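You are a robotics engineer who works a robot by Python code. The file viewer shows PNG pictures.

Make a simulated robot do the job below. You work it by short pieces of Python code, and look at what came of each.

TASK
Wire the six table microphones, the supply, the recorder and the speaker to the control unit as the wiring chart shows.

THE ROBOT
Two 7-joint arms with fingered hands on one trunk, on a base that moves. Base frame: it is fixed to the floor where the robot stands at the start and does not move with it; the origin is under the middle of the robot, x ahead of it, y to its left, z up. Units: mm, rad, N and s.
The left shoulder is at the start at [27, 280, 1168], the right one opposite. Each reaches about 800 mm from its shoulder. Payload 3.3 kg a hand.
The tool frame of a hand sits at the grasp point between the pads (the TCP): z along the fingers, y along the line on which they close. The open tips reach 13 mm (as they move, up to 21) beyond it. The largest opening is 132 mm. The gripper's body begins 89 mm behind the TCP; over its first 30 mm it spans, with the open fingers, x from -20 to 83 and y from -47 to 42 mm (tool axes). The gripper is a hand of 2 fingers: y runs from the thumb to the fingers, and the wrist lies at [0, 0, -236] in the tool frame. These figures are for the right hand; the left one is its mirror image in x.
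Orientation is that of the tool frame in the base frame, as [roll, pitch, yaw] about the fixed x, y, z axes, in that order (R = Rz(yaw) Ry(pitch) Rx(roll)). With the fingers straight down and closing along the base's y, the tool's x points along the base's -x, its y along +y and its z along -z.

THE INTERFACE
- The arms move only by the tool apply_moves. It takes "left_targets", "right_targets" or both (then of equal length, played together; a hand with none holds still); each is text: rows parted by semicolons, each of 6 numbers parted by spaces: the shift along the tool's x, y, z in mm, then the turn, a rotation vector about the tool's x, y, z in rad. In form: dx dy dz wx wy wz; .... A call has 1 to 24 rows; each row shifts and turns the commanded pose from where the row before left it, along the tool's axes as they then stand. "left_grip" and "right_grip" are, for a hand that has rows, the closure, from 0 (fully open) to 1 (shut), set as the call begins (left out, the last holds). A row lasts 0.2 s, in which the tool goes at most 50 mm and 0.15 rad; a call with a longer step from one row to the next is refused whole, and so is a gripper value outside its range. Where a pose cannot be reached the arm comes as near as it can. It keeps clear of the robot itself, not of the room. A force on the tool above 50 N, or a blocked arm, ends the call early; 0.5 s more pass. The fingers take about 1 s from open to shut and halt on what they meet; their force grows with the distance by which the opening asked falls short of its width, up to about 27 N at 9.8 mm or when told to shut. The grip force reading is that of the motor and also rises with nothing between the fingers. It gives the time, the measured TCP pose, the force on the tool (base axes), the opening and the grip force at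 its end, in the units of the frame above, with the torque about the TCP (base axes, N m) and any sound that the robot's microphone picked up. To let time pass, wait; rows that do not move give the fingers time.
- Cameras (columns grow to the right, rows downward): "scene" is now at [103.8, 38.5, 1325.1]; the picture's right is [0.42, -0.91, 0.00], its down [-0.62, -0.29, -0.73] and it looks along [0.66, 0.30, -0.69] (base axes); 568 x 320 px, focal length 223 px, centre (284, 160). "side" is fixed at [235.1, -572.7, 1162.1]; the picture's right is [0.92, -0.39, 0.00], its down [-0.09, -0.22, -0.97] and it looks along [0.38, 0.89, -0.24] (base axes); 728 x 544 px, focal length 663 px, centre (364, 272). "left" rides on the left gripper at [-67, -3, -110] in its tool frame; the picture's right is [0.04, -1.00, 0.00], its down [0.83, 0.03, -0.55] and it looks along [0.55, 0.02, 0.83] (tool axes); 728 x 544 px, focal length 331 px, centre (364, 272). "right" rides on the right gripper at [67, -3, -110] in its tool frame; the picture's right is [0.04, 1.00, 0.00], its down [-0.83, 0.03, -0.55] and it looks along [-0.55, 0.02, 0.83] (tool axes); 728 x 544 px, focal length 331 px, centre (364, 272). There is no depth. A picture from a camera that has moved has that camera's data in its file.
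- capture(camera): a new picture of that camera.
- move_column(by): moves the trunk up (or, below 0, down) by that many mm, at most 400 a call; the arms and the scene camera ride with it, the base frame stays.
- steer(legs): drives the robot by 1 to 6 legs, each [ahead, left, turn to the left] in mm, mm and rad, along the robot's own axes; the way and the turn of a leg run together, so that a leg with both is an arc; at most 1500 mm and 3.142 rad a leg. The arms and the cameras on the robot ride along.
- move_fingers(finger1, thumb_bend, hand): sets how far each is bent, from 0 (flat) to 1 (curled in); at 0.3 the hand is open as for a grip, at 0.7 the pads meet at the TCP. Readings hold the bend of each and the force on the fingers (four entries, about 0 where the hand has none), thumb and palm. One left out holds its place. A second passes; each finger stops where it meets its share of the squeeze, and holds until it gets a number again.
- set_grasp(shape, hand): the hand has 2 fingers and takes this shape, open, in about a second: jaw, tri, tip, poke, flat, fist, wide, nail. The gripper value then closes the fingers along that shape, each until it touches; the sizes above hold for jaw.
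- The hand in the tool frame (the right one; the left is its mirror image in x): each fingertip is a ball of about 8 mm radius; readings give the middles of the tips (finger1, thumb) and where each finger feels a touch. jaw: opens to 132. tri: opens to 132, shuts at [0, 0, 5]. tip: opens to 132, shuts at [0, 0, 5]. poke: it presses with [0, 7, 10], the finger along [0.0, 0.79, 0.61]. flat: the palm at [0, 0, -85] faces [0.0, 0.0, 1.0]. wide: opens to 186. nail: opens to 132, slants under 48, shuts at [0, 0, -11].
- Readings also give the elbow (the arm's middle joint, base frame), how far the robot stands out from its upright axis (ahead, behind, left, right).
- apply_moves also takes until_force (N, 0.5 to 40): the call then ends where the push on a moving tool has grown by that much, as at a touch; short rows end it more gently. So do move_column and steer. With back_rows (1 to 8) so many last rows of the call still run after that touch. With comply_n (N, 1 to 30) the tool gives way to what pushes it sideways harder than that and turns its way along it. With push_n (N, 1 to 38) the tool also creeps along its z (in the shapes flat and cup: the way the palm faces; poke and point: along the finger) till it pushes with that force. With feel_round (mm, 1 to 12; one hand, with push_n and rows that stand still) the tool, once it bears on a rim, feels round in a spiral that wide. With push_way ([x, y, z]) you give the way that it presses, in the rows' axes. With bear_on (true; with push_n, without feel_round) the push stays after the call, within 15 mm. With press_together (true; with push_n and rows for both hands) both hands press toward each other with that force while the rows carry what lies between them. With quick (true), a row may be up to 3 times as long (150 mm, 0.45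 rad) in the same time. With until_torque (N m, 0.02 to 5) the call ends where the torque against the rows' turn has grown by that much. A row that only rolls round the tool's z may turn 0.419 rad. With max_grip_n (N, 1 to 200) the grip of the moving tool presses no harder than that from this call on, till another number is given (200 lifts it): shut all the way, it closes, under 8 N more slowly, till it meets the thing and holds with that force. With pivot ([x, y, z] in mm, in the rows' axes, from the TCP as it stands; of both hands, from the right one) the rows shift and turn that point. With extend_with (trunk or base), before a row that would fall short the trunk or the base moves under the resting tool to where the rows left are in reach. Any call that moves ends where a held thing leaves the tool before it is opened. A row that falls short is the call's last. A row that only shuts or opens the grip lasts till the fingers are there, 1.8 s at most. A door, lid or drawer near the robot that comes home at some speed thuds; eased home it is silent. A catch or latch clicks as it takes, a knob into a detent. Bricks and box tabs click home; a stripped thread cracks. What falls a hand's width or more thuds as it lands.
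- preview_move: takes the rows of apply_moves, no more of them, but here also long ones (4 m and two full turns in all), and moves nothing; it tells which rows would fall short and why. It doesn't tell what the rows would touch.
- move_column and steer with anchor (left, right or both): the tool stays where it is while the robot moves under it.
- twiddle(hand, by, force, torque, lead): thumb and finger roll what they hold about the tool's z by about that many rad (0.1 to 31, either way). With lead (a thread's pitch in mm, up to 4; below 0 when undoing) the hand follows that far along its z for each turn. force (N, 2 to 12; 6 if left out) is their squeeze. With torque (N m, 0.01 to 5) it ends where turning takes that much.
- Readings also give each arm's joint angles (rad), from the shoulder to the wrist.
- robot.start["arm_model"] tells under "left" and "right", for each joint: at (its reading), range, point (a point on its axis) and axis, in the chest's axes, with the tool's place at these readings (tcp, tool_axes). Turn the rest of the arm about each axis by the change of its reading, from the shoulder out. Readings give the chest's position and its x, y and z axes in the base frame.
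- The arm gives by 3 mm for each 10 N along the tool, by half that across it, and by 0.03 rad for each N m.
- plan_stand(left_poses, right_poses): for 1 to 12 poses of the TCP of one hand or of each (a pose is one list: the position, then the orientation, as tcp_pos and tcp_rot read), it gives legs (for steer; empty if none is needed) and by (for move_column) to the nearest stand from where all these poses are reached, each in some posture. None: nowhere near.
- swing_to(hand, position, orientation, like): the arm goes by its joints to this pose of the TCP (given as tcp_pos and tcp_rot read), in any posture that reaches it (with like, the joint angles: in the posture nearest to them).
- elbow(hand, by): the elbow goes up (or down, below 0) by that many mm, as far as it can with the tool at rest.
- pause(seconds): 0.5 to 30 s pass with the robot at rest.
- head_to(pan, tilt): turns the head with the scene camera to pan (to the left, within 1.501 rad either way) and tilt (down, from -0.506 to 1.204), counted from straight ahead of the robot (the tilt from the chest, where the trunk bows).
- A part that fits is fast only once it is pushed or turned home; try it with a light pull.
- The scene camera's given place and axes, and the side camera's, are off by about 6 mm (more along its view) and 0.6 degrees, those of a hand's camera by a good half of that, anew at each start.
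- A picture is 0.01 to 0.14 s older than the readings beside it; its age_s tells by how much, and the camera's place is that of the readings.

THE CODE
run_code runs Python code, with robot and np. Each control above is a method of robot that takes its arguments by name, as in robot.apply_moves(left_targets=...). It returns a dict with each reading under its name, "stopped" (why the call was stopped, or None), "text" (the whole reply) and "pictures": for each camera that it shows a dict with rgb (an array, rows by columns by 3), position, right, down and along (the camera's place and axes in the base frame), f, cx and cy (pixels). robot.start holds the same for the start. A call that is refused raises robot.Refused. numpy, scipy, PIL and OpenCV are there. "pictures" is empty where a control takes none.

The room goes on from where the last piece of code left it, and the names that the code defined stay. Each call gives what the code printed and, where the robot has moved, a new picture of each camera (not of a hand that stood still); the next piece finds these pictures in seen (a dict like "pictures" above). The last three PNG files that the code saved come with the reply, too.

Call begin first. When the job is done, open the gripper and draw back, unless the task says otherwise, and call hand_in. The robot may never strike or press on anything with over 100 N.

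Request:
begin()

```text
The code runs in /workdir/runs/start0.
time_s: 0.0
left_tcp_pos: [387.8, 375.6, 1097.1]
left_tcp_rot: [3.14, -0.002, 3.141]
left_contact_force: [-0.3, -1.6, -0.6]
left_moment: [0.03, 0.01, 0.01]
left_opening: 131.8
left_gripper_force: 0.1
left_shape: jaw
left_bend: [0.3, 0.3]
left_finger forces: [0.0, 0.0, 0.1, 0.0, 0.1, 0.0]
left_fingertips: [[0.3, 74.2, 4.9], [0.4, -74.9, 5.0]]
left_joint angles: [2.648, 0.564, -2.447, 1.546, -1.463, 0.82, -2.505]
left_elbow: [176.1, 422.3, 1378.0]
right_tcp_pos: [283.7, 6.1, 1154.1]
right_tcp_rot: [-3.139, -0.003, -3.141]
right_contact_force: [0.1, -0.4, -0.3]
right_moment: [-0.02, -0.02, -0.03]
right_opening: 131.9
right_gripper_force: 0.0
right_shape: jaw
right_bend: [0.3, 0.3]
right_finger forces: [0.1, 0.1, 0.0, 0.0, 0.0, 0.0]
right_fingertips: [[-0.2, 73.5, 5.3], [0.1, -74.0, 5.0]]
right_joint angles: [2.665, -0.246, -1.77, 1.276, -1.464, 1.115, 1.475]
right_elbow: [164.3, -181.3, 1405.8]
trunk travel left (down, up): [-450.0, 311.0]
robot x, y, heading: [4.1, -1.1, 0.002]
stands out: [480.0, 280.0, 499.0, 341.0]
chest position: [10.5, 3.9, 1168.3]
chest axes: [[0.9993, -0.0001, -0.0364], [0.0, 1.0, -0.0018], [0.0364, 0.0018, 0.9993]]
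head pan, tilt: [0.429, 0.754]
at 0 s; pictures: scene, right, left, side
```

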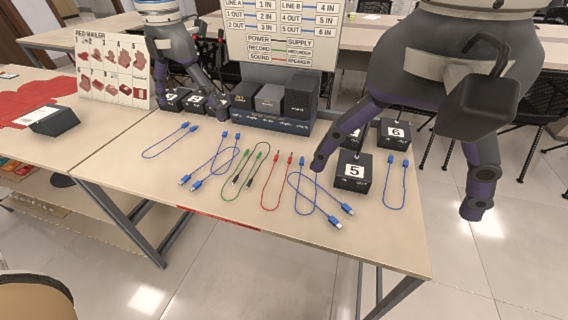

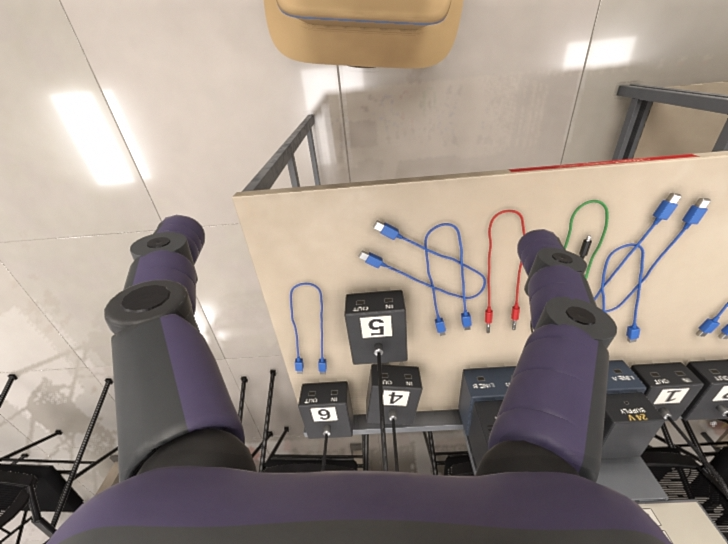

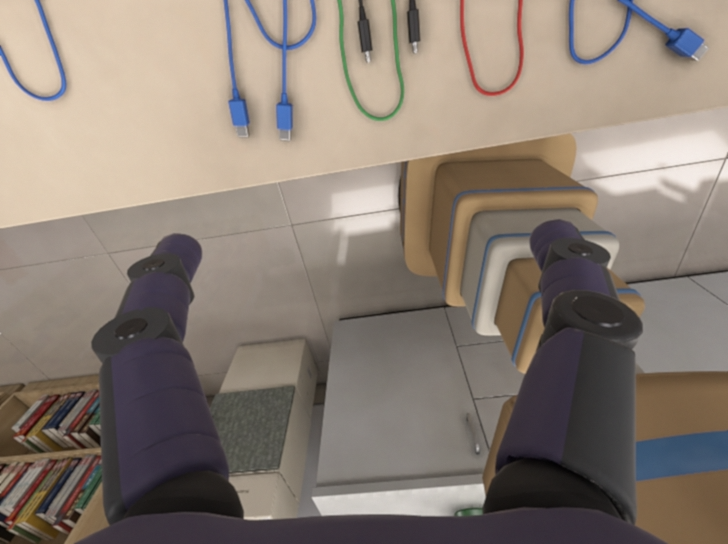

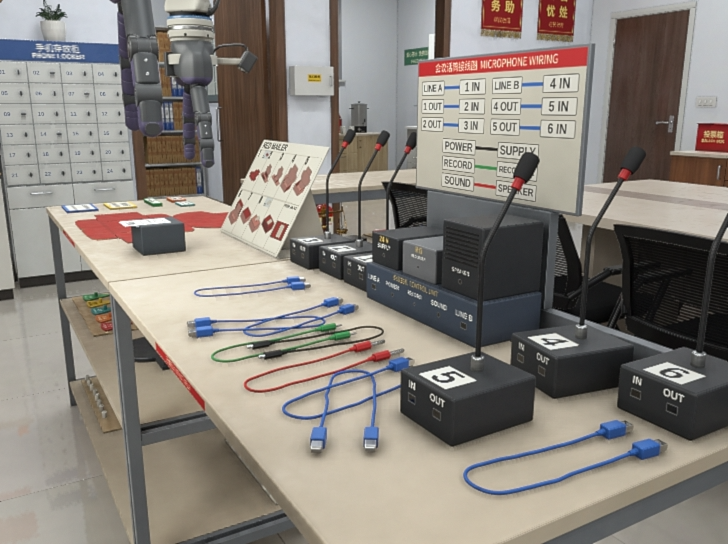

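```python
from PIL import Image
import json
print(robot.start.keys())
for k,p in robot.start['pictures'].items():
    print(k, {a:b for a,b in p.items() if a!='rgb'})
print(robot.start['arm_model'])
def save(p,name,box=None,s=2):
    im=Image.fromarray(np.asarray(p['rgb']).astype('uint8'))
    if box: im=im.crop(box)
    im=im.resize((int(im.width*s),int(im.height*s)),Image.LANCZOS)
    im.save(name)
P=robot.start['pictures']
save(P['side'],'a.png',(160,40,728,520),2.5)
save(P['scene'],'b.png',(100,0,450,260),4)
save(P['right'],'c.png',(230,150,728,460),3)
```

```text
dict_keys(['stopped', 'text', 'time_s', 'left_tcp_pos', 'left_tcp_rot', 'left_contact_force', 'left_moment', 'left_opening', 'left_gripper_force', 'left_shape', 'left_bend', 'left_finger forces', 'left_fingertips', 'left_joint angles', 'left_elbow', 'right_tcp_pos', 'right_tcp_rot', 'right_contact_force', 'right_moment', 'right_opening', 'right_gripper_force', 'right_shape', 'right_bend', 'right_finger forces', 'right_fingertips', 'right_joint angles', 'right_elbow', 'trunk travel left (down, up)', 'robot x, y, heading', 'stands out', 'chest position', 'chest axes', 'head pan, tilt', 'pictures', 'arm_model'])
scene {'position': array([ 103.8,   38.5, 1325.1]), 'right': array([ 4.156e-01, -9.096e-01,  3.000e-04]), 'down': array([-0.6249, -0.2857, -0.7266]), 'along': array([ 0.661 ,  0.3017, -0.6871]), 'f': 223.4, 'cx': 284.0, 'cy': 160.0, 'age_s': 0.019}
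right {'position': array([ 217.7,    4.2, 1264.3]), 'right': array([-4.000e-02,  9.992e-01, -7.000e-04]), 'down': array([0.8338, 0.0337, 0.551 ]), 'along': array([ 0.5506,  0.0214, -0.8345]), 'f': 331.1, 'cx': 364.0, 'cy': 272.0, 'age_s': 0.042}
left {'position': array([ 456.7,  373.7, 1207.1]), 'right': array([-4.120e-02, -9.992e-01,  6.000e-04]), 'down': array([-0.8316,  0.0346,  0.5543]), 'along': array([-0.5538,  0.0223, -0.8324]), 'f': 331.1, 'cx': 364.0, 'cy': 272.0, 'age_s': 0.027}
side {'position': array([ 235.1, -572.7, 1162.1]), 'right': array([ 0.92  , -0.3919,  0.    ]), 'down': array([-0.0943, -0.2213, -0.9706]), 'along': array([ 0.3804,  0.893 , -0.2405]), 'f': 662.9, 'cx': 364.0, 'cy': 272.0, 'age_s': 0.118}
{'left': {'at': [2.64784, 0.56444, -2.44748, 1.54584, -1.46259, 0.81978, -2.5049], 'range': [[-1.15192, 2.96706], [-0.40143, 2.56563], [-2.56563, 2.56563], [0.03491, 2.51327], [-1.46608, 1.46608], [-2.00713, 2.00713], [-3.00197, 3.00197]], 'point': [[16.3, 212.1, 1.2], [16.3, 278.1, 1.4], [51.1, 324.7, 66.5], [156.0, 418.2, 216.9], [334.8, 329.4, 229.6], [367.3, 371.1, 182.6], [369.4, 371.3, 127.7]], 'axis': [[0.0001, -1.0, -0.0018], [-0.882, -0.0009, 0.4713], [-0.3981, -0.5337, -0.7461], [0.3704, 0.6506, -0.663], [-0.3771, -0.547, -0.7474], [-0.8039, 0.594, -0.0291], [-0.0383, -0.0027, 0.9993]], 'slides': [False, False, False, False, False, False, False], 'tcp': [376.4, 371.8, -53.5], 'tool_axes': [[-0.9993, -0.0007, -0.0383], [-0.0008, 1.0, 0.0027], [0.0383, 0.0027, -0.9993]]}, 'right': {'at': [2.66494, -0.24592, -1.77029, 1.27671, -1.46363, 1.11457, 1.47428], 'range': [[-1.15192, 2.96706], [-0.40143, 2.56563], [-2.56563, 2.56563], [0.03491, 2.51327], [-1.46608, 1.46608], [-2.00713, 2.00713], [-3.00197, 3.00197]], 'point': [[16.3, -216.3, 0.5], [16.3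, -282.3, 0.4], [55.0, -261.2, 75.8], [147.0, -185.0, 243.3], [196.6, 8.0, 261.7], [261.0, 1.9, 233.0], [263.2, 2.0, 178.0]], 'axis': [[0.0001, -1.0, -0.0018], [0.89, 0.0009, -0.456], [0.4423, 0.2419, 0.8637], [-0.8943, 0.1914, 0.4044], [0.4037, -0.0443, 0.9138], [0.0961, 0.9954, 0.0058], [0.0384, 0.0021, -0.9993]], 'slides': [False, False, False, False, False, False, False], 'tcp': [270.1, 2.4, -3.2], 'tool_axes': [[-0.9993, -0.0002, -0.0384], [-0.0003, 1.0, 0.0021], [0.0384, 0.0021, -0.9993]]}}
at 0 s; pictures: a.png, b.png, c.png
```

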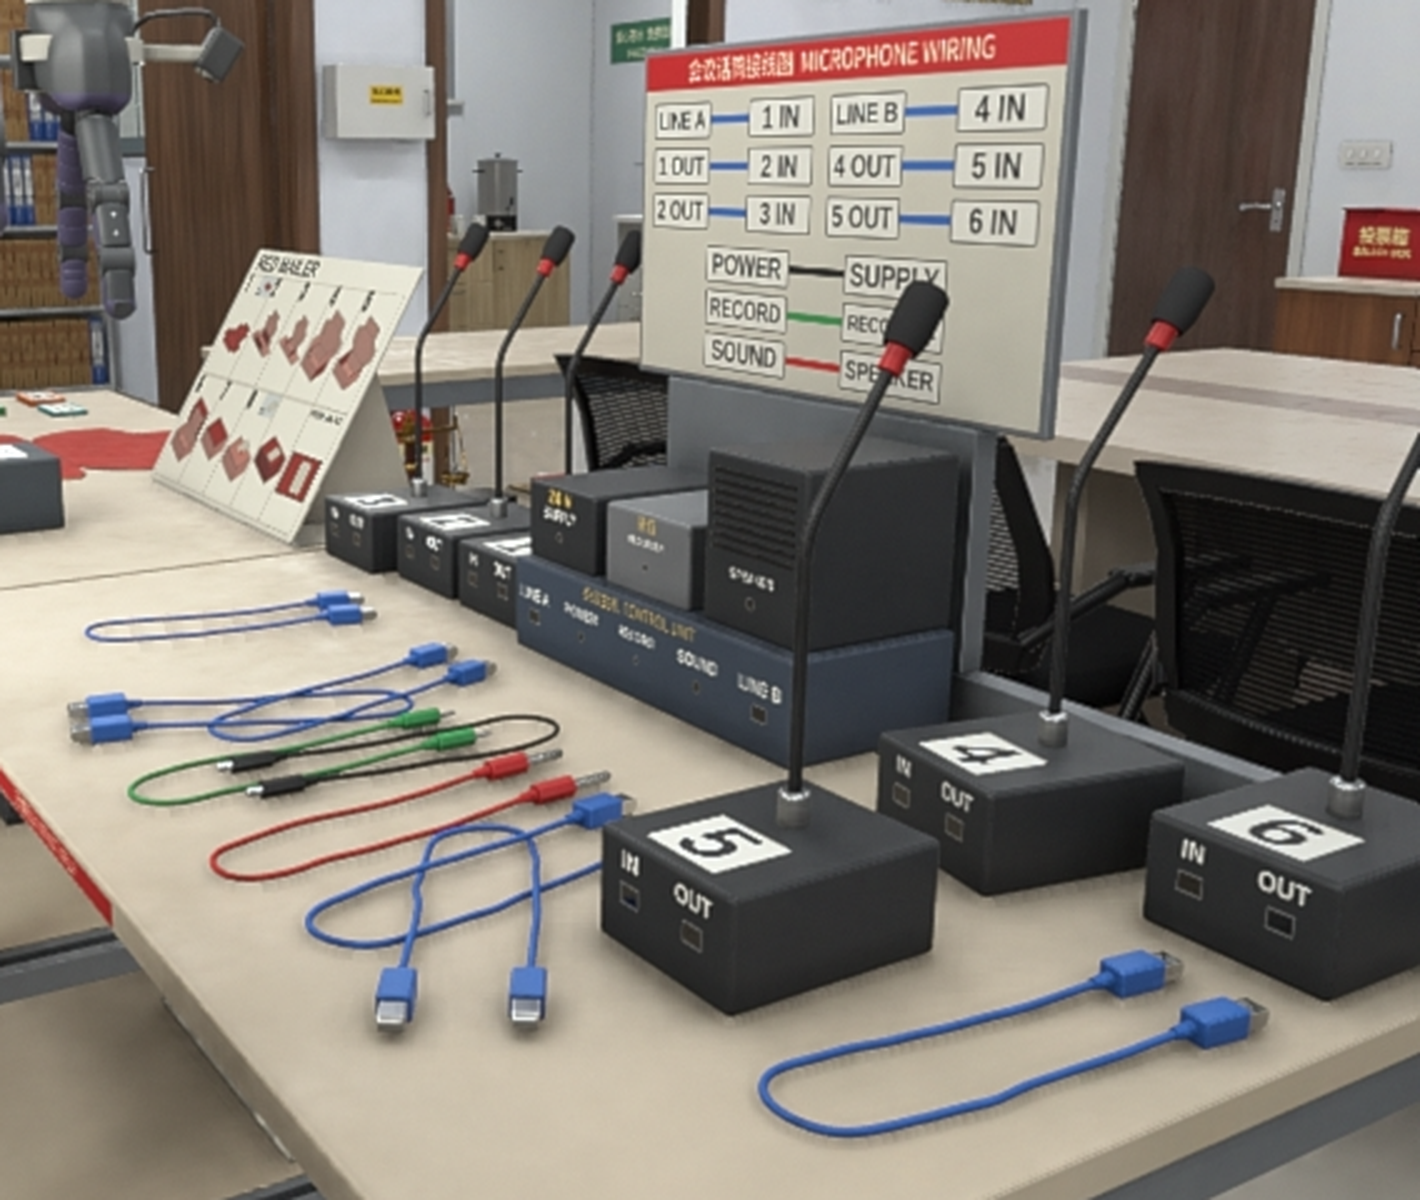

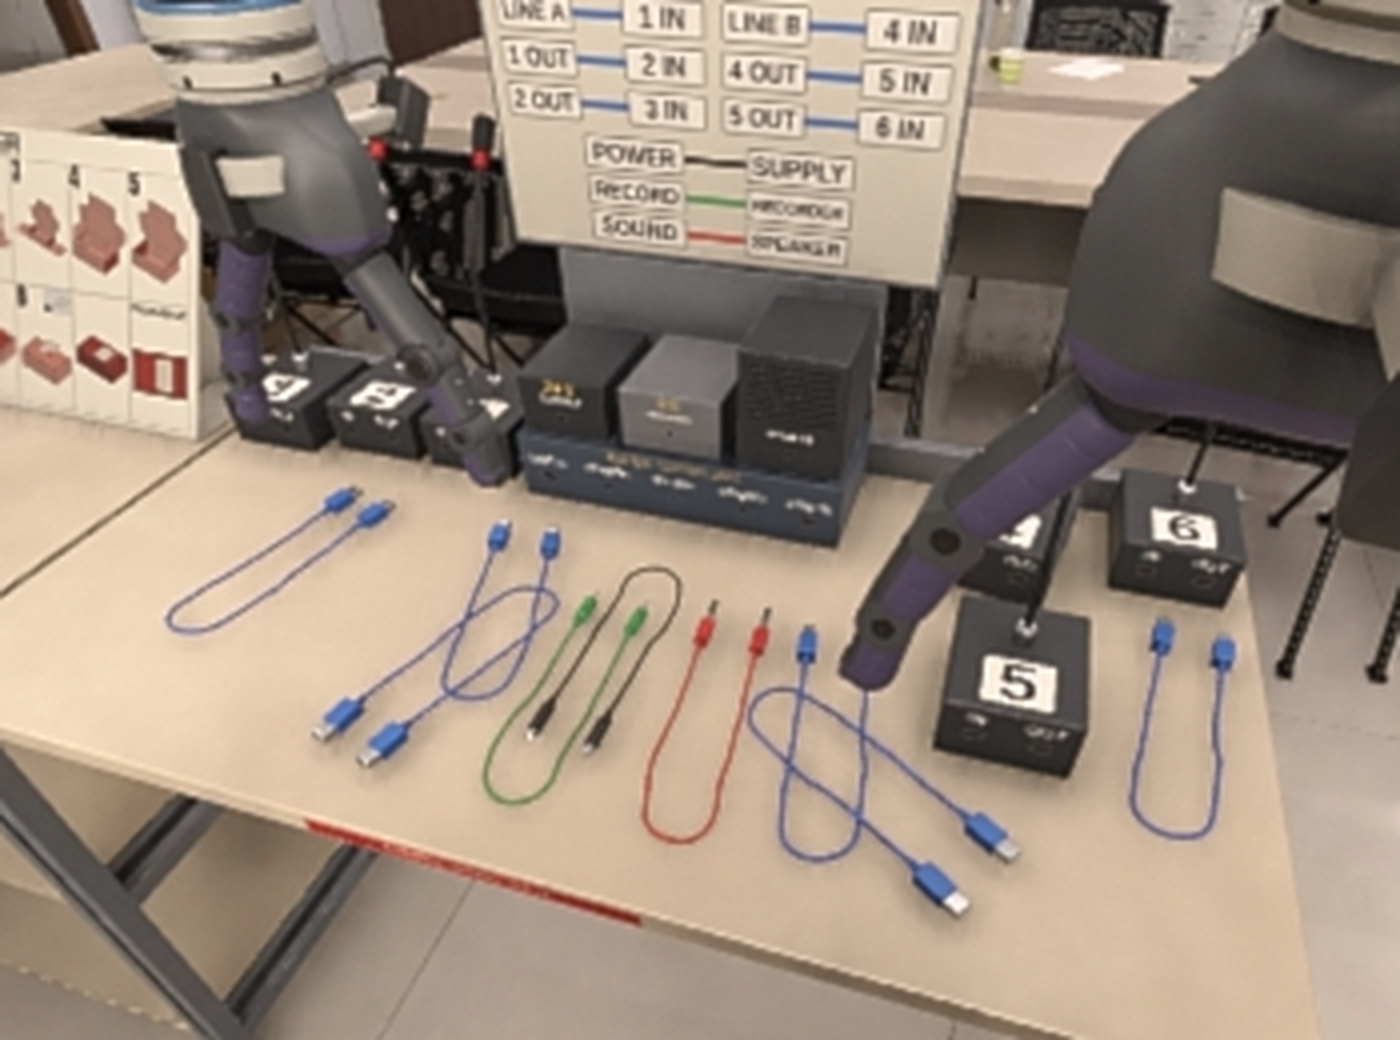

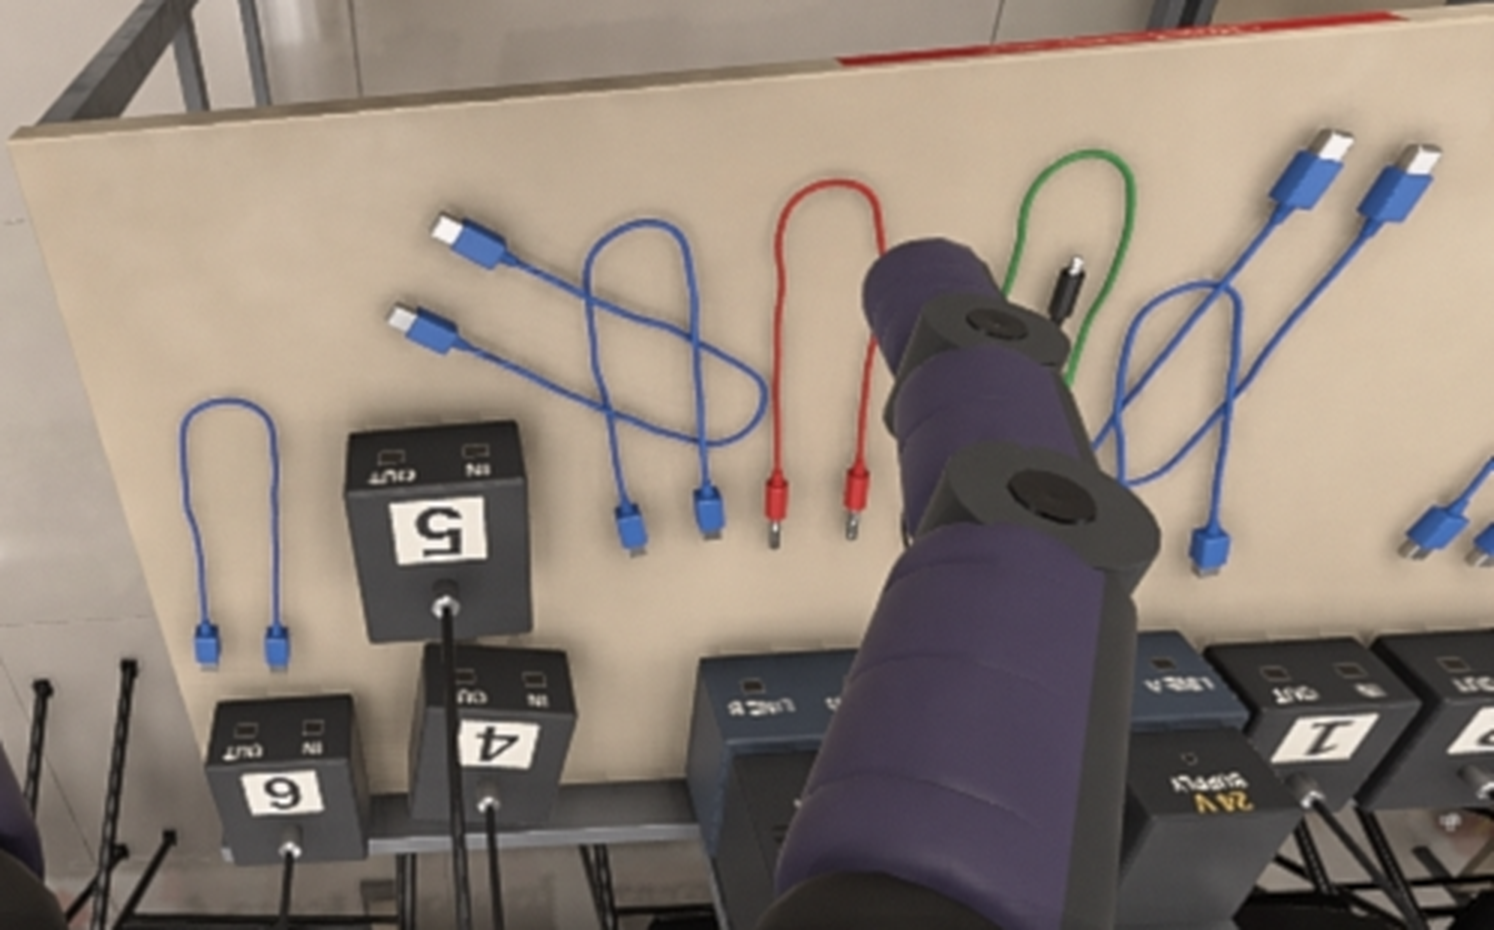

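```python
def ray(p,u,v):
    d=np.array(p['along'])+np.array(p['right'])*(u-p['cx'])/p['f']+np.array(p['down'])*(v-p['cy'])/p['f']
    return np.array(p['position'],float), d/np.linalg.norm(d)
def tri(*obs):
    A=np.zeros((3,3));b=np.zeros(3);rs=[]
    for p,u,v in obs:
        o,d=ray(p,u,v);M=np.eye(3)-np.outer(d,d);A+=M;b+=M@o;rs.append((o,M))
    x=np.linalg.solve(A,b)
    return x.round(1),[round(float(np.linalg.norm(M@(x-o))),1) for o,M in rs]
def onz(p,u,v,z):
    o,d=ray(p,u,v);return (o+d*(z-o[2])/d[2]).round(1)
def proj(p,x):
    r=np.array(x,float)-p['position'];a=r@p['along']
    return np.array([p['cx']+p['f']*(r@p['right'])/a,p['cy']+p['f']*(r@p['down'])/a])
S=lambda x,y:(P['side'],160+x/2.5,40+y/2.5)
C=lambda x,y:(P['scene'],100+x/4,y/4)
Rr=lambda x,y:(P['right'],230+x/3,150+y/3)
print('table corner',tri((P['right'],235,195),(P['scene'],432,279)))
print('mic5 in',tri(S(629,895),Rr(475,451),C(976,733)))
print('mic5 out',tri(S(691,934),Rr(391,457),C(1040,747)))
print('mic5 stem',tri(S(793,797),Rr(446,604),C(1026,628)))
print('mic4 in',tri(S(901,795),Rr(535,680)))
print('mic4 out',tri(S(954,828),Rr(464,677)))
print('mic6 in',tri(S(1189,884),Rr(313,728),C(1146,568)))
print('mic6 out',tri(S(1280,921),Rr(246,731),C(1205,579)))
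print('lineB',tri(S(759,713),Rr(752,686),C(807,523)))
print('lineA',tri(S(534,616),Rr(1162,663)))
print('supply',tri(S(559,537),Rr(1188,758)))
print('1out',tri(S(503,591),Rr(1273,673)))
print('1in',tri(S(473,578),Rr(1349,669)))
print('plug a',tri(S(1135,973),Rr(277,647),C(1162,636)))
print('plug b',tri(S(1217,1022),Rr(206,645),C(1224,653)))
print('plug c',tri(S(397,990),Rr(478,246),C(936,883)))
print('plug d',tri(S(527,988),Rr(433,333),C(987,832)))
print('red',tri(S(553,789),Rr(776,497),C(760,640)))
print('mic5 head',tri(S(920,310),(P['right'],381,470)))
```

```text
table corner (array([ 393.4, -176.1,  809.6]), [2.7, 2.7])
mic5 in (array([559.7,  56.8, 834.7]), [4.0, 3.5, 0.8])
mic5 out (array([566.8,  11.5, 833.7]), [4.3, 3.5, 0.9])
mic5 stem (array([639.1,  45.2, 874.4]), [4.1, 4.0, 0.2])
mic4 in (array([751.5, 112.6, 833.8]), [4.2, 4.2])
mic4 out (array([750.4,  65.5, 833.3]), [3.8, 3.8])
mic6 in (array([808.3, -34.2, 833.6]), [3.8, 4.4, 0.7])
mic6 out (array([813.8, -81.5, 833.9]), [4.6, 4.9, 0.4])
lineB (array([751.8, 259.2, 833.2]), [5.9, 4.0, 2.6])
lineA (array([714.4, 514.5, 837.1]), [4.2, 4.2])
supply (array([725.5, 495. , 899.9]), [4.4, 4.4])
1out (array([721.3, 591.1, 837.3]), [4.6, 4.6])
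1in (array([714.3, 636.8, 838.3]), [4.5, 4.5])
plug a (array([753.3, -60.1, 810.6]), [4.7, 4.1, 0.6])
plug b (array([ 752.4, -108.2,  811.1]), [4.6, 4.1, 0.6])
plug c (array([443.6,  50.7, 813.8]), [4.1, 2.3, 1.9])
plug d (array([496.4,  30.3, 813.5]), [4.2, 2.8, 2.0])
red (array([606.4, 244.8, 812.1]), [4.9, 4.4, 1.0])
mic5 head (array([ 672.8,   36.2, 1076.8]), [29.7, 29.7])
at 0 s; pictures: none, as the robot has not moved
```

```python
import cv2, pickle
from scipy.spatial.transform import Rotation as Rot
ST=dict(robot.start)
def upd(r):
    for k,v in r.items():
        if k!='pictures': ST[k]=v
    return r
def pose(h):
    return np.array(ST[h+'_tcp_pos'],float), Rot.from_euler('xyz',ST[h+'_tcp_rot']).as_matrix()
def rows_between(p0,R0,p1,R1,step=45,ang=0.13,n=None):
    rv=Rot.from_matrix(R0.T@R1).as_rotvec()
    if n is None: n=int(max(1,np.ceil(np.linalg.norm(p1-p0)/step),np.ceil(np.linalg.norm(rv)/ang)))
    rows=[];R=R0.copy()
    for i in range(n):
        d=R.T@(p1-p0)/n
        rows.append(np.r_[d,rv/n]);R=R@Rot.from_rotvec(rv/n).as_matrix()
    return rows
def txt(rows): return '; '.join(' '.join('%.4f'%x for x in r) for r in rows)
def brief(h,r=None):
    p,R=pose(h)
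    print(h,'t',ST['time_s'],'pos',p,'rot',ST[h+'_tcp_rot'],'F',ST[h+'_contact_force'],'open',ST[h+'_opening'],'gf',ST[h+'_gripper_force'],'STOP' if ST.get('stopped') else '',ST.get('stopped') or '')
def go(h,p1=None,R1=None,step=45,ang=0.13,grip=None,quiet=False,hold=0,**kw):
    p0,R0=pose(h)
    p1=p0 if p1 is None else np.array(p1,float); R1=R0 if R1 is None else R1
    rows=rows_between(p0,R0,p1,R1,step,ang)+[np.zeros(6)]*hold
    r=None
    for i in range(0,len(rows),24):
        a={h+'_targets':txt(rows[i:i+24])}
        if grip is not None: a[h+'_grip']=grip
        r=upd(robot.apply_moves(**a,**kw))
        if r['stopped']: break
    if not quiet or r['stopped']: brief(h)
    return r
def prev(h,p1,R1):
    p0,R0=pose(h)
    rows=rows_between(p0,R0,np.array(p1,float),R1,n=8)
    return robot.preview_move(**{h+'_targets':txt(rows)})['text']
def topview(p,z,x0,x1,y0,y1,s=1.0):
    # image: up=+x, left=+y
    H=int((x1-x0)*s);W=int((y1-y0)*s)
    xs=x1-(np.arange(H)+.5)/s; ys=y1-(np.arange(W)+.5)/s
    X,Y=np.meshgrid(xs,ys,indexing='ij')
    r=np.stack([X,Y,np.full_like(X,z)],-1)-p['position']
    a=r@p['along'];u=p['cx']+p['f']*(r@p['right'])/a;v=p['cy']+p['f']*(r@p['down'])/a
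    u[a<=0]=-10
    return cv2.remap(np.asarray(p['rgb']).astype('uint8'),(u-.5).astype('f4'),(v-.5).astype('f4'),cv2.INTER_CUBIC)
def grid(im,x0,x1,y0,y1,s,g=50):
    im=im.copy()
    for x in np.arange(np.ceil(x0/g)*g,x1,g):
        r=int((x1-x)*s);ov=im.copy();cv2.line(ov,(0,r),(im.shape[1],r),(255,255,0),1);im=cv2.addWeighted(ov,.35,im,.65,0);cv2.putText(im,str(int(x)),(2,r-2),0,.4,(255,0,0),1)
    for y in np.arange(np.ceil(y0/g)*g,y1,g):
        c=int((y1-y)*s);ov=im.copy();cv2.line(ov,(c,0),(c,im.shape[0]),(255,255,0),1);im=cv2.addWeighted(ov,.35,im,.65,0);cv2.putText(im,str(int(y)),(c+2,12),0,.4,(255,0,0),1)
    return im
b=(250,950,-300,950)
Image.fromarray(grid(topview(P['scene'],807,*b,1.2),*b,1.2)).save('a.png')
Image.fromarray(grid(topview(P['right'],807,*b,1.2),*b,1.2)).save('b.png')
save(P['left'],'c.png',(200,0,728,160),3)
```

```text
at 0 s; pictures: a.png, b.png, c.png
```

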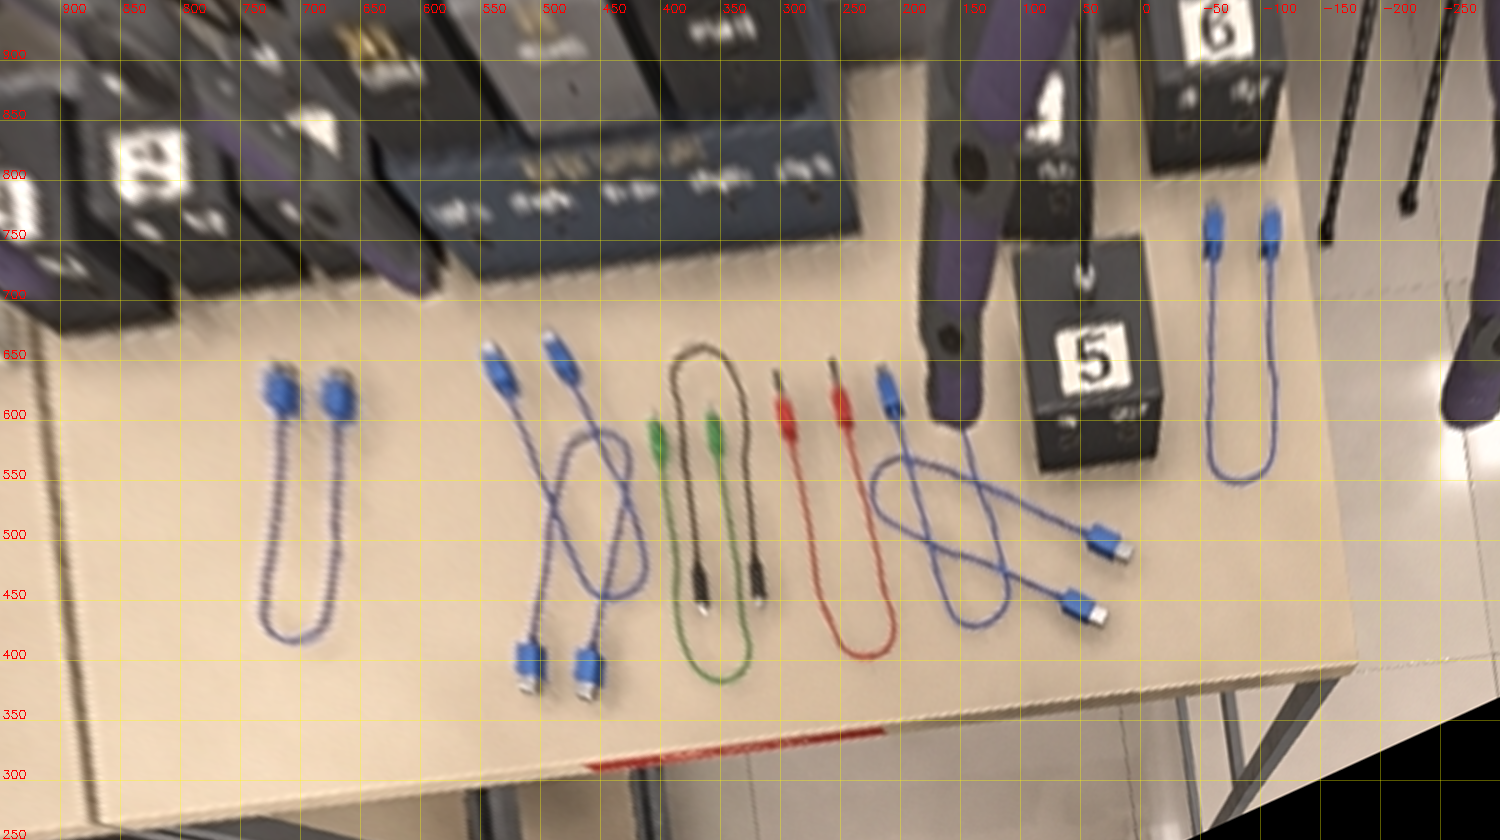

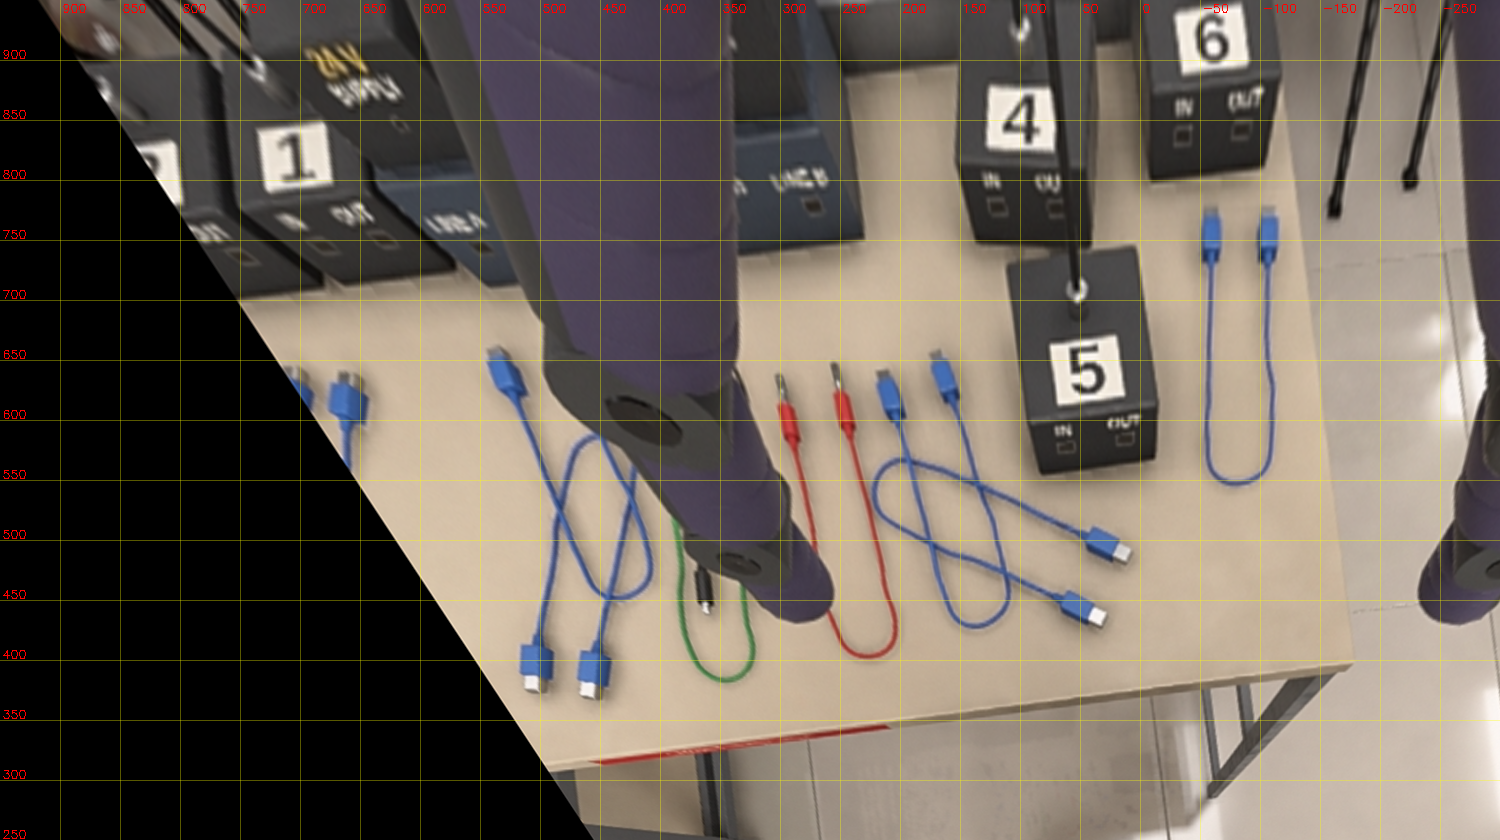

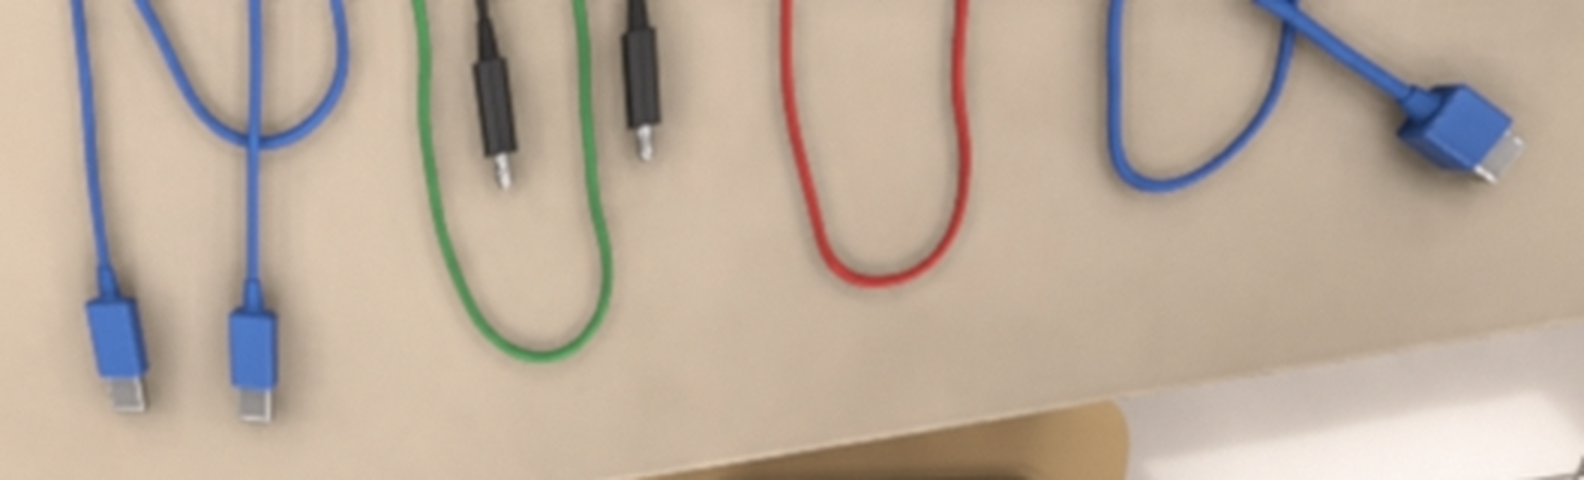

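```python
def Rh(h,yaw,tilt=0,roll=0):
    # camera on the side away from 'yaw' direction; fingers lean toward yaw by tilt (deg); roll about the yaw direction
    y=np.radians(yaw);t=np.radians(tilt)
    f=np.array([np.cos(y),np.sin(y),0]);l=np.array([-np.sin(y),np.cos(y),0]);u=np.array([0,0,1.])
    z=np.sin(t)*f-np.cos(t)*u
    yy=l if h=='right' else -l
    R=np.stack([np.cross(yy,z),yy,z],1)
    return Rot.from_rotvec(f*np.radians(roll)).as_matrix()@R
print(prev('right',[470,40,880],Rh('right',0,0)))
r=go('right',[470,40,900],Rh('right',0,0))
print(r['text'])
save(r['pictures']['right'],'a.png',(200,130,528,400),4)
```

```text
right hand would fall short: row 3, 4, 5, 6, 7, 8 (row 3: the arm would meet the robot's body; short by 10.0 mm and 0.0 rad; no clear posture reaches the last pose from here; it does with the base 71.0 mm ahead and 71.0 to the left; it does with the tool turned by [0.192, -0.192, 0.0] rad about the base axes; with extend_with the robot looks for a place from which the rows are in reach)
right fingertips at the last pose, as now bent (base frame): [[470.0, 114.0, 876.0], [470.0, -34.0, 876.0]]
right t 1.7 pos [ 334.1   15.6 1083.9] rot [-3.139, -0.003, -3.141] F [-0.9, 0.4, 0.5] open 131.9 gf 0.2  
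time_s: 1.7
left_tcp_pos: [387.4, 375.7, 1097.1]
left_tcp_rot: [-3.141, -0.002, 3.141]
left_contact_force: [-0.4, 0.4, -0.1]
left_moment: [0.04, 0.02, 0.0]
left_opening: 131.8
left_gripper_force: 0.0
left_shape: jaw
left_bend: [0.3, 0.3]
left_finger forces: [0.0, 0.1, 0.1, 0.0, 0.1, 0.0]
left_fingertips: [[0.3, 74.2, 4.9], [0.4, -74.9, 5.0]]
left_joint angles: [2.649, 0.567, -2.447, 1.548, -1.463, 0.82, -2.505]
left_elbow: [174.8, 421.9, 1378.0]
right_tcp_pos: [334.1, 15.6, 1083.9]
right_tcp_rot: [-3.139, -0.003, -3.141]
right_contact_force: [-0.9, 0.4, 0.5]
right_moment: [-0.02, -0.01, -0.01]
right_opening: 131.9
right_gripper_force: 0.2
right_shape: jaw
right_bend: [0.3, 0.3]
right_finger forces: [0.0, 0.1, 0.0, 0.1, 0.1, 0.0]
right_fingertips: [[-0.2, 73.5, 5.3], [0.1, -74.0, 5.0]]
right_joint angles: [2.525, -0.269, -1.95, 1.333, -1.131, 1.005, 1.658]
right_elbow: [202.3, -175.8, 1377.2]
right hand out of reach, approached as far as the arm can: row 3 (row 3: the arm would meet the robot's body; short by 30.0 mm and 0.0 rad)
right joints allow a turn about the tool's z of: [0.175, -2.967]
trunk travel left (down, up): [-450.0, 311.0]
robot x, y, heading: [4.1, -1.1, 0.002]
stands out: [479.0, 280.0, 500.0, 342.0]
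chest position: [10.8, 3.9, 1168.5]
chest axes: [[0.9993, -0.0001, -0.0365], [0.0, 1.0, -0.0018], [0.0365, 0.0018, 0.9993]]
head pan, tilt: [0.429, 0.754]
Traceback (most recent call last):
  File "code4", line 13, in <module>
    save(r['pictures']['right'],'a.png',(200,130,528,400),4)
         ~~~~~~~~~~~~~^^^^^^^^^
KeyError: 'right'
at 2 s; pictures: scene, right, side
```

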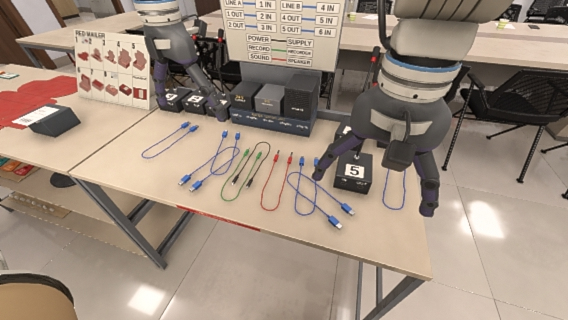

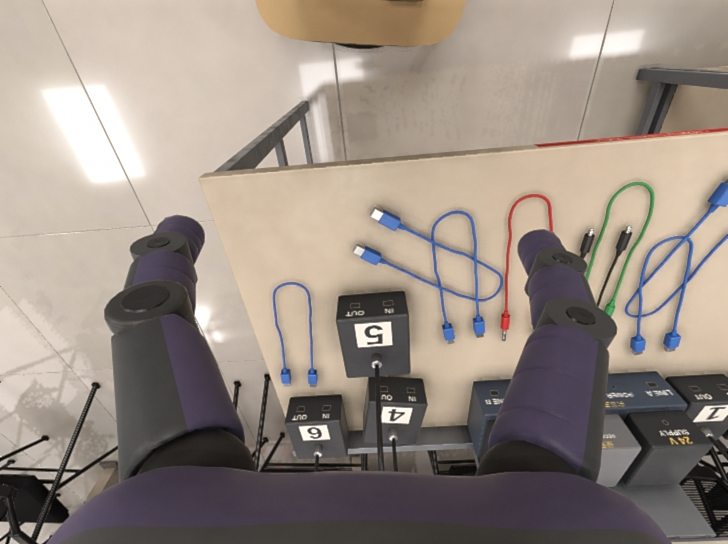

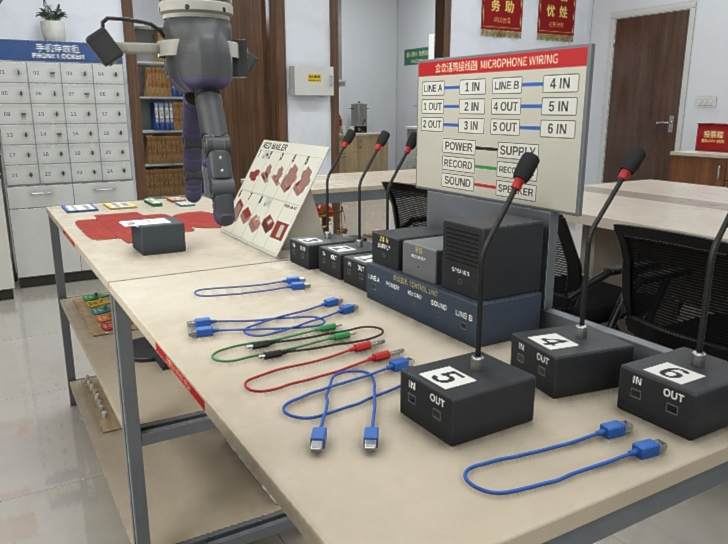

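```python
TH=np.radians(7.3)
RT=Rot.from_euler('z',TH).as_matrix()   # table->world
def W(u,v,z): return RT@np.array([u,v,z],float)
def T(p): return RT.T@np.array(p,float)
def RH(h,yaw=0,tilt=0,roll=0): return Rh(h,yaw+np.degrees(TH),tilt,roll)
def base_to(u,v,hd=0,**kw):
    x,y,a=ST['robot x, y, heading']
    tgt=W(u,v,0)[:2]; at=TH+np.radians(hd)
    legs=[]
    if abs(at-a)>0.012: legs.append([0,0,float(at-a)]); a=at
    d=tgt-np.array([x,y]); c,s=np.cos(a),np.sin(a)
    legs.append([float(c*d[0]+s*d[1]),float(-s*d[0]+c*d[1]),0])
    r=upd(robot.steer(legs=legs,**kw))
    x,y,a=ST['robot x, y, heading']
    print('base',T([x,y,0])[:2].round(1),round(np.degrees(a-TH),2),r['stopped'])
    return r
def cap(c):
    r=robot.capture(camera=c); upd(r); p=r['pictures'][c]
    if c in('left','right'): p['tcp']=pose(c)
    return p
def tb(h):
    p,R=pose(h);print(h,'T',T(p).round(1),'F',T(ST[h+'_contact_force']).round(1),'J',ST[h+'_joint angles'])
r=base_to(60,250)
print(r['text'])
print(prev('right',W(470,-20,900),RH('right',0,0)))
```

```text
base [ 59.  261.1] -0.02 None
time_s: 4.8
left_tcp_pos: [358.6, 689.3, 1097.5]
left_tcp_rot: [-3.139, 0.0, -3.012]
left_contact_force: [-0.3, -0.1, 1.1]
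left_moment: [0.02, 0.02, -0.01]
left_opening: 131.8
left_gripper_force: 0.1
left_shape: jaw
left_bend: [0.3, 0.3]
left_finger forces: [0.0, 0.0, 0.1, 0.0, 0.0, 0.1]
left_fingertips: [[0.3, 74.2, 4.9], [0.4, -74.9, 5.0]]
left_joint angles: [2.648, 0.565, -2.447, 1.548, -1.463, 0.82, -2.503]
left_elbow: [141.6, 706.2, 1378.0]
right_tcp_pos: [352.3, 326.4, 1083.3]
right_tcp_rot: [-3.139, -0.001, -3.015]
right_contact_force: [0.0, 0.4, 0.3]
right_moment: [0.04, -0.02, 0.01]
right_opening: 131.9
right_gripper_force: 0.0
right_shape: jaw
right_bend: [0.3, 0.3]
right_finger forces: [0.1, 0.1, 0.1, 0.0, 0.0, 0.1]
right_fingertips: [[-0.2, 73.5, 5.3], [0.1, -74.0, 5.0]]
right_joint angles: [2.527, -0.269, -1.951, 1.333, -1.131, 1.007, 1.658]
right_elbow: [243.8, 117.9, 1380.8]
trunk travel left (down, up): [-450.0, 311.0]
robot x, y, heading: [25.3, 266.5, 0.127]
stands out: [479.0, 285.0, 500.0, 342.0]
chest position: [32.9, 271.6, 1168.6]
chest axes: [[0.9912, 0.1273, -0.0365], [-0.1274, 0.9918, -0.0016], [0.036, 0.0062, 0.9993]]
head pan, tilt: [0.429, 0.754]
every row is in reach
right fingertips at the last pose, as now bent (base frame): [[459.0, 114.0, 895.0], [478.0, -33.0, 895.0]]
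at 5 s; pictures: scene, right, left, side
```

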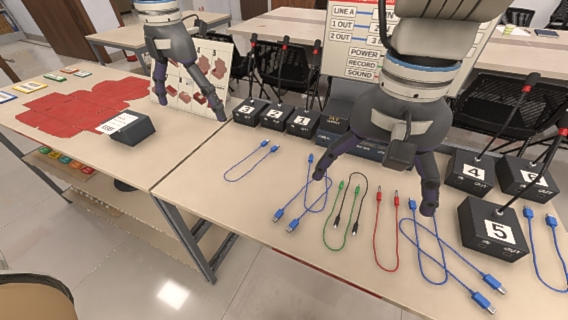

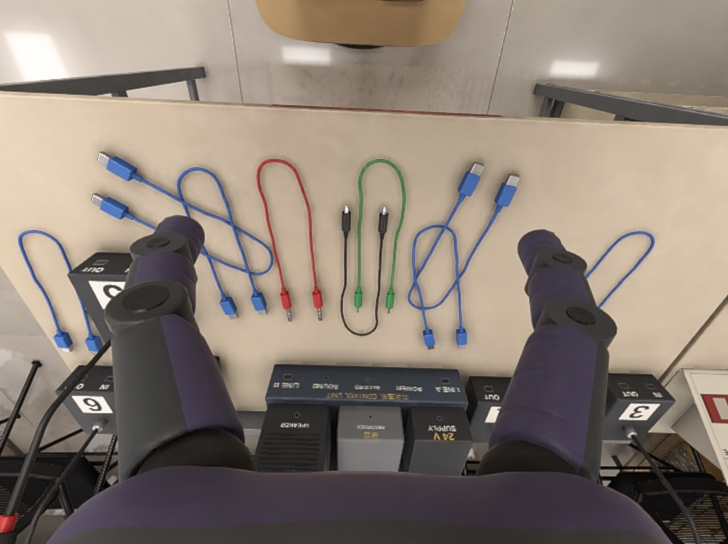

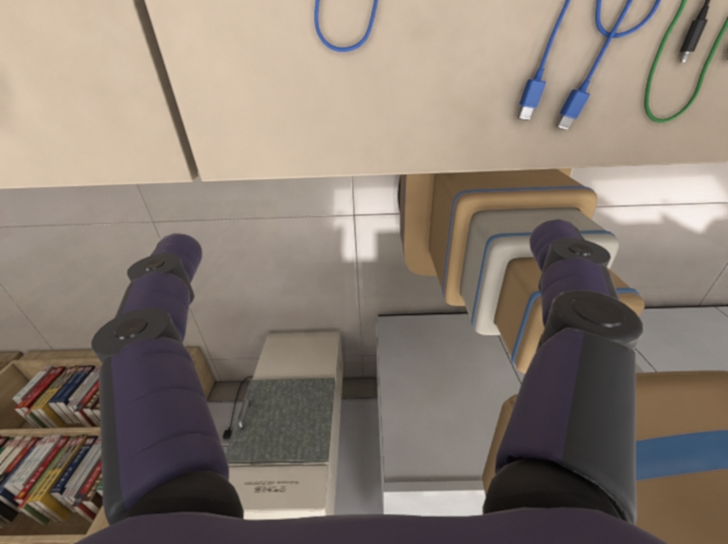

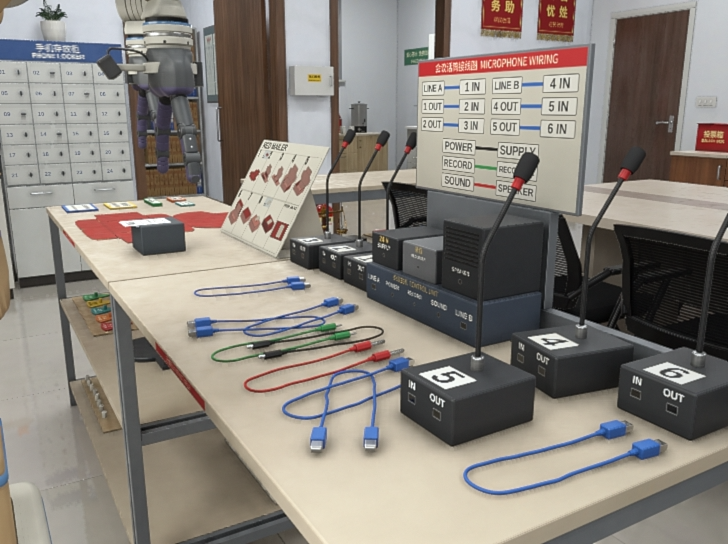

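```python
PIC={}
PIC['r0']=cap('right');PIC['s0']=cap('scene');PIC['side0']=cap('side')
r=go('right',W(440,-20,960),RH('right',0,0))
PIC['r1']=cap('right')
r=go('right',W(440,-20,860),RH('right',0,0))
PIC['r2']=cap('right');tb('right')
save(PIC['r2'],'a.png',(220,130,508,370),5)
```

```text
right t 7.6 pos [441.   34.8 957.3] rot [-3.139, -0.001, -3.015] F [0.2, -0.2, -0.3] open 131.9 gf 0.1  
right t 8.6 pos [435.1  36.8 863.4] rot [-3.141, -0.001, -3.015] F [-0.2, 0.4, -0.1] open 131.9 gf 0.0  
right T [436.2 -18.8 863.4] F [-0.1  0.4 -0.1] J [1.997, 0.632, -2.164, 1.913, -1.136, 0.18, 1.227]
at 9 s; pictures: scene, right, side, a.png
```

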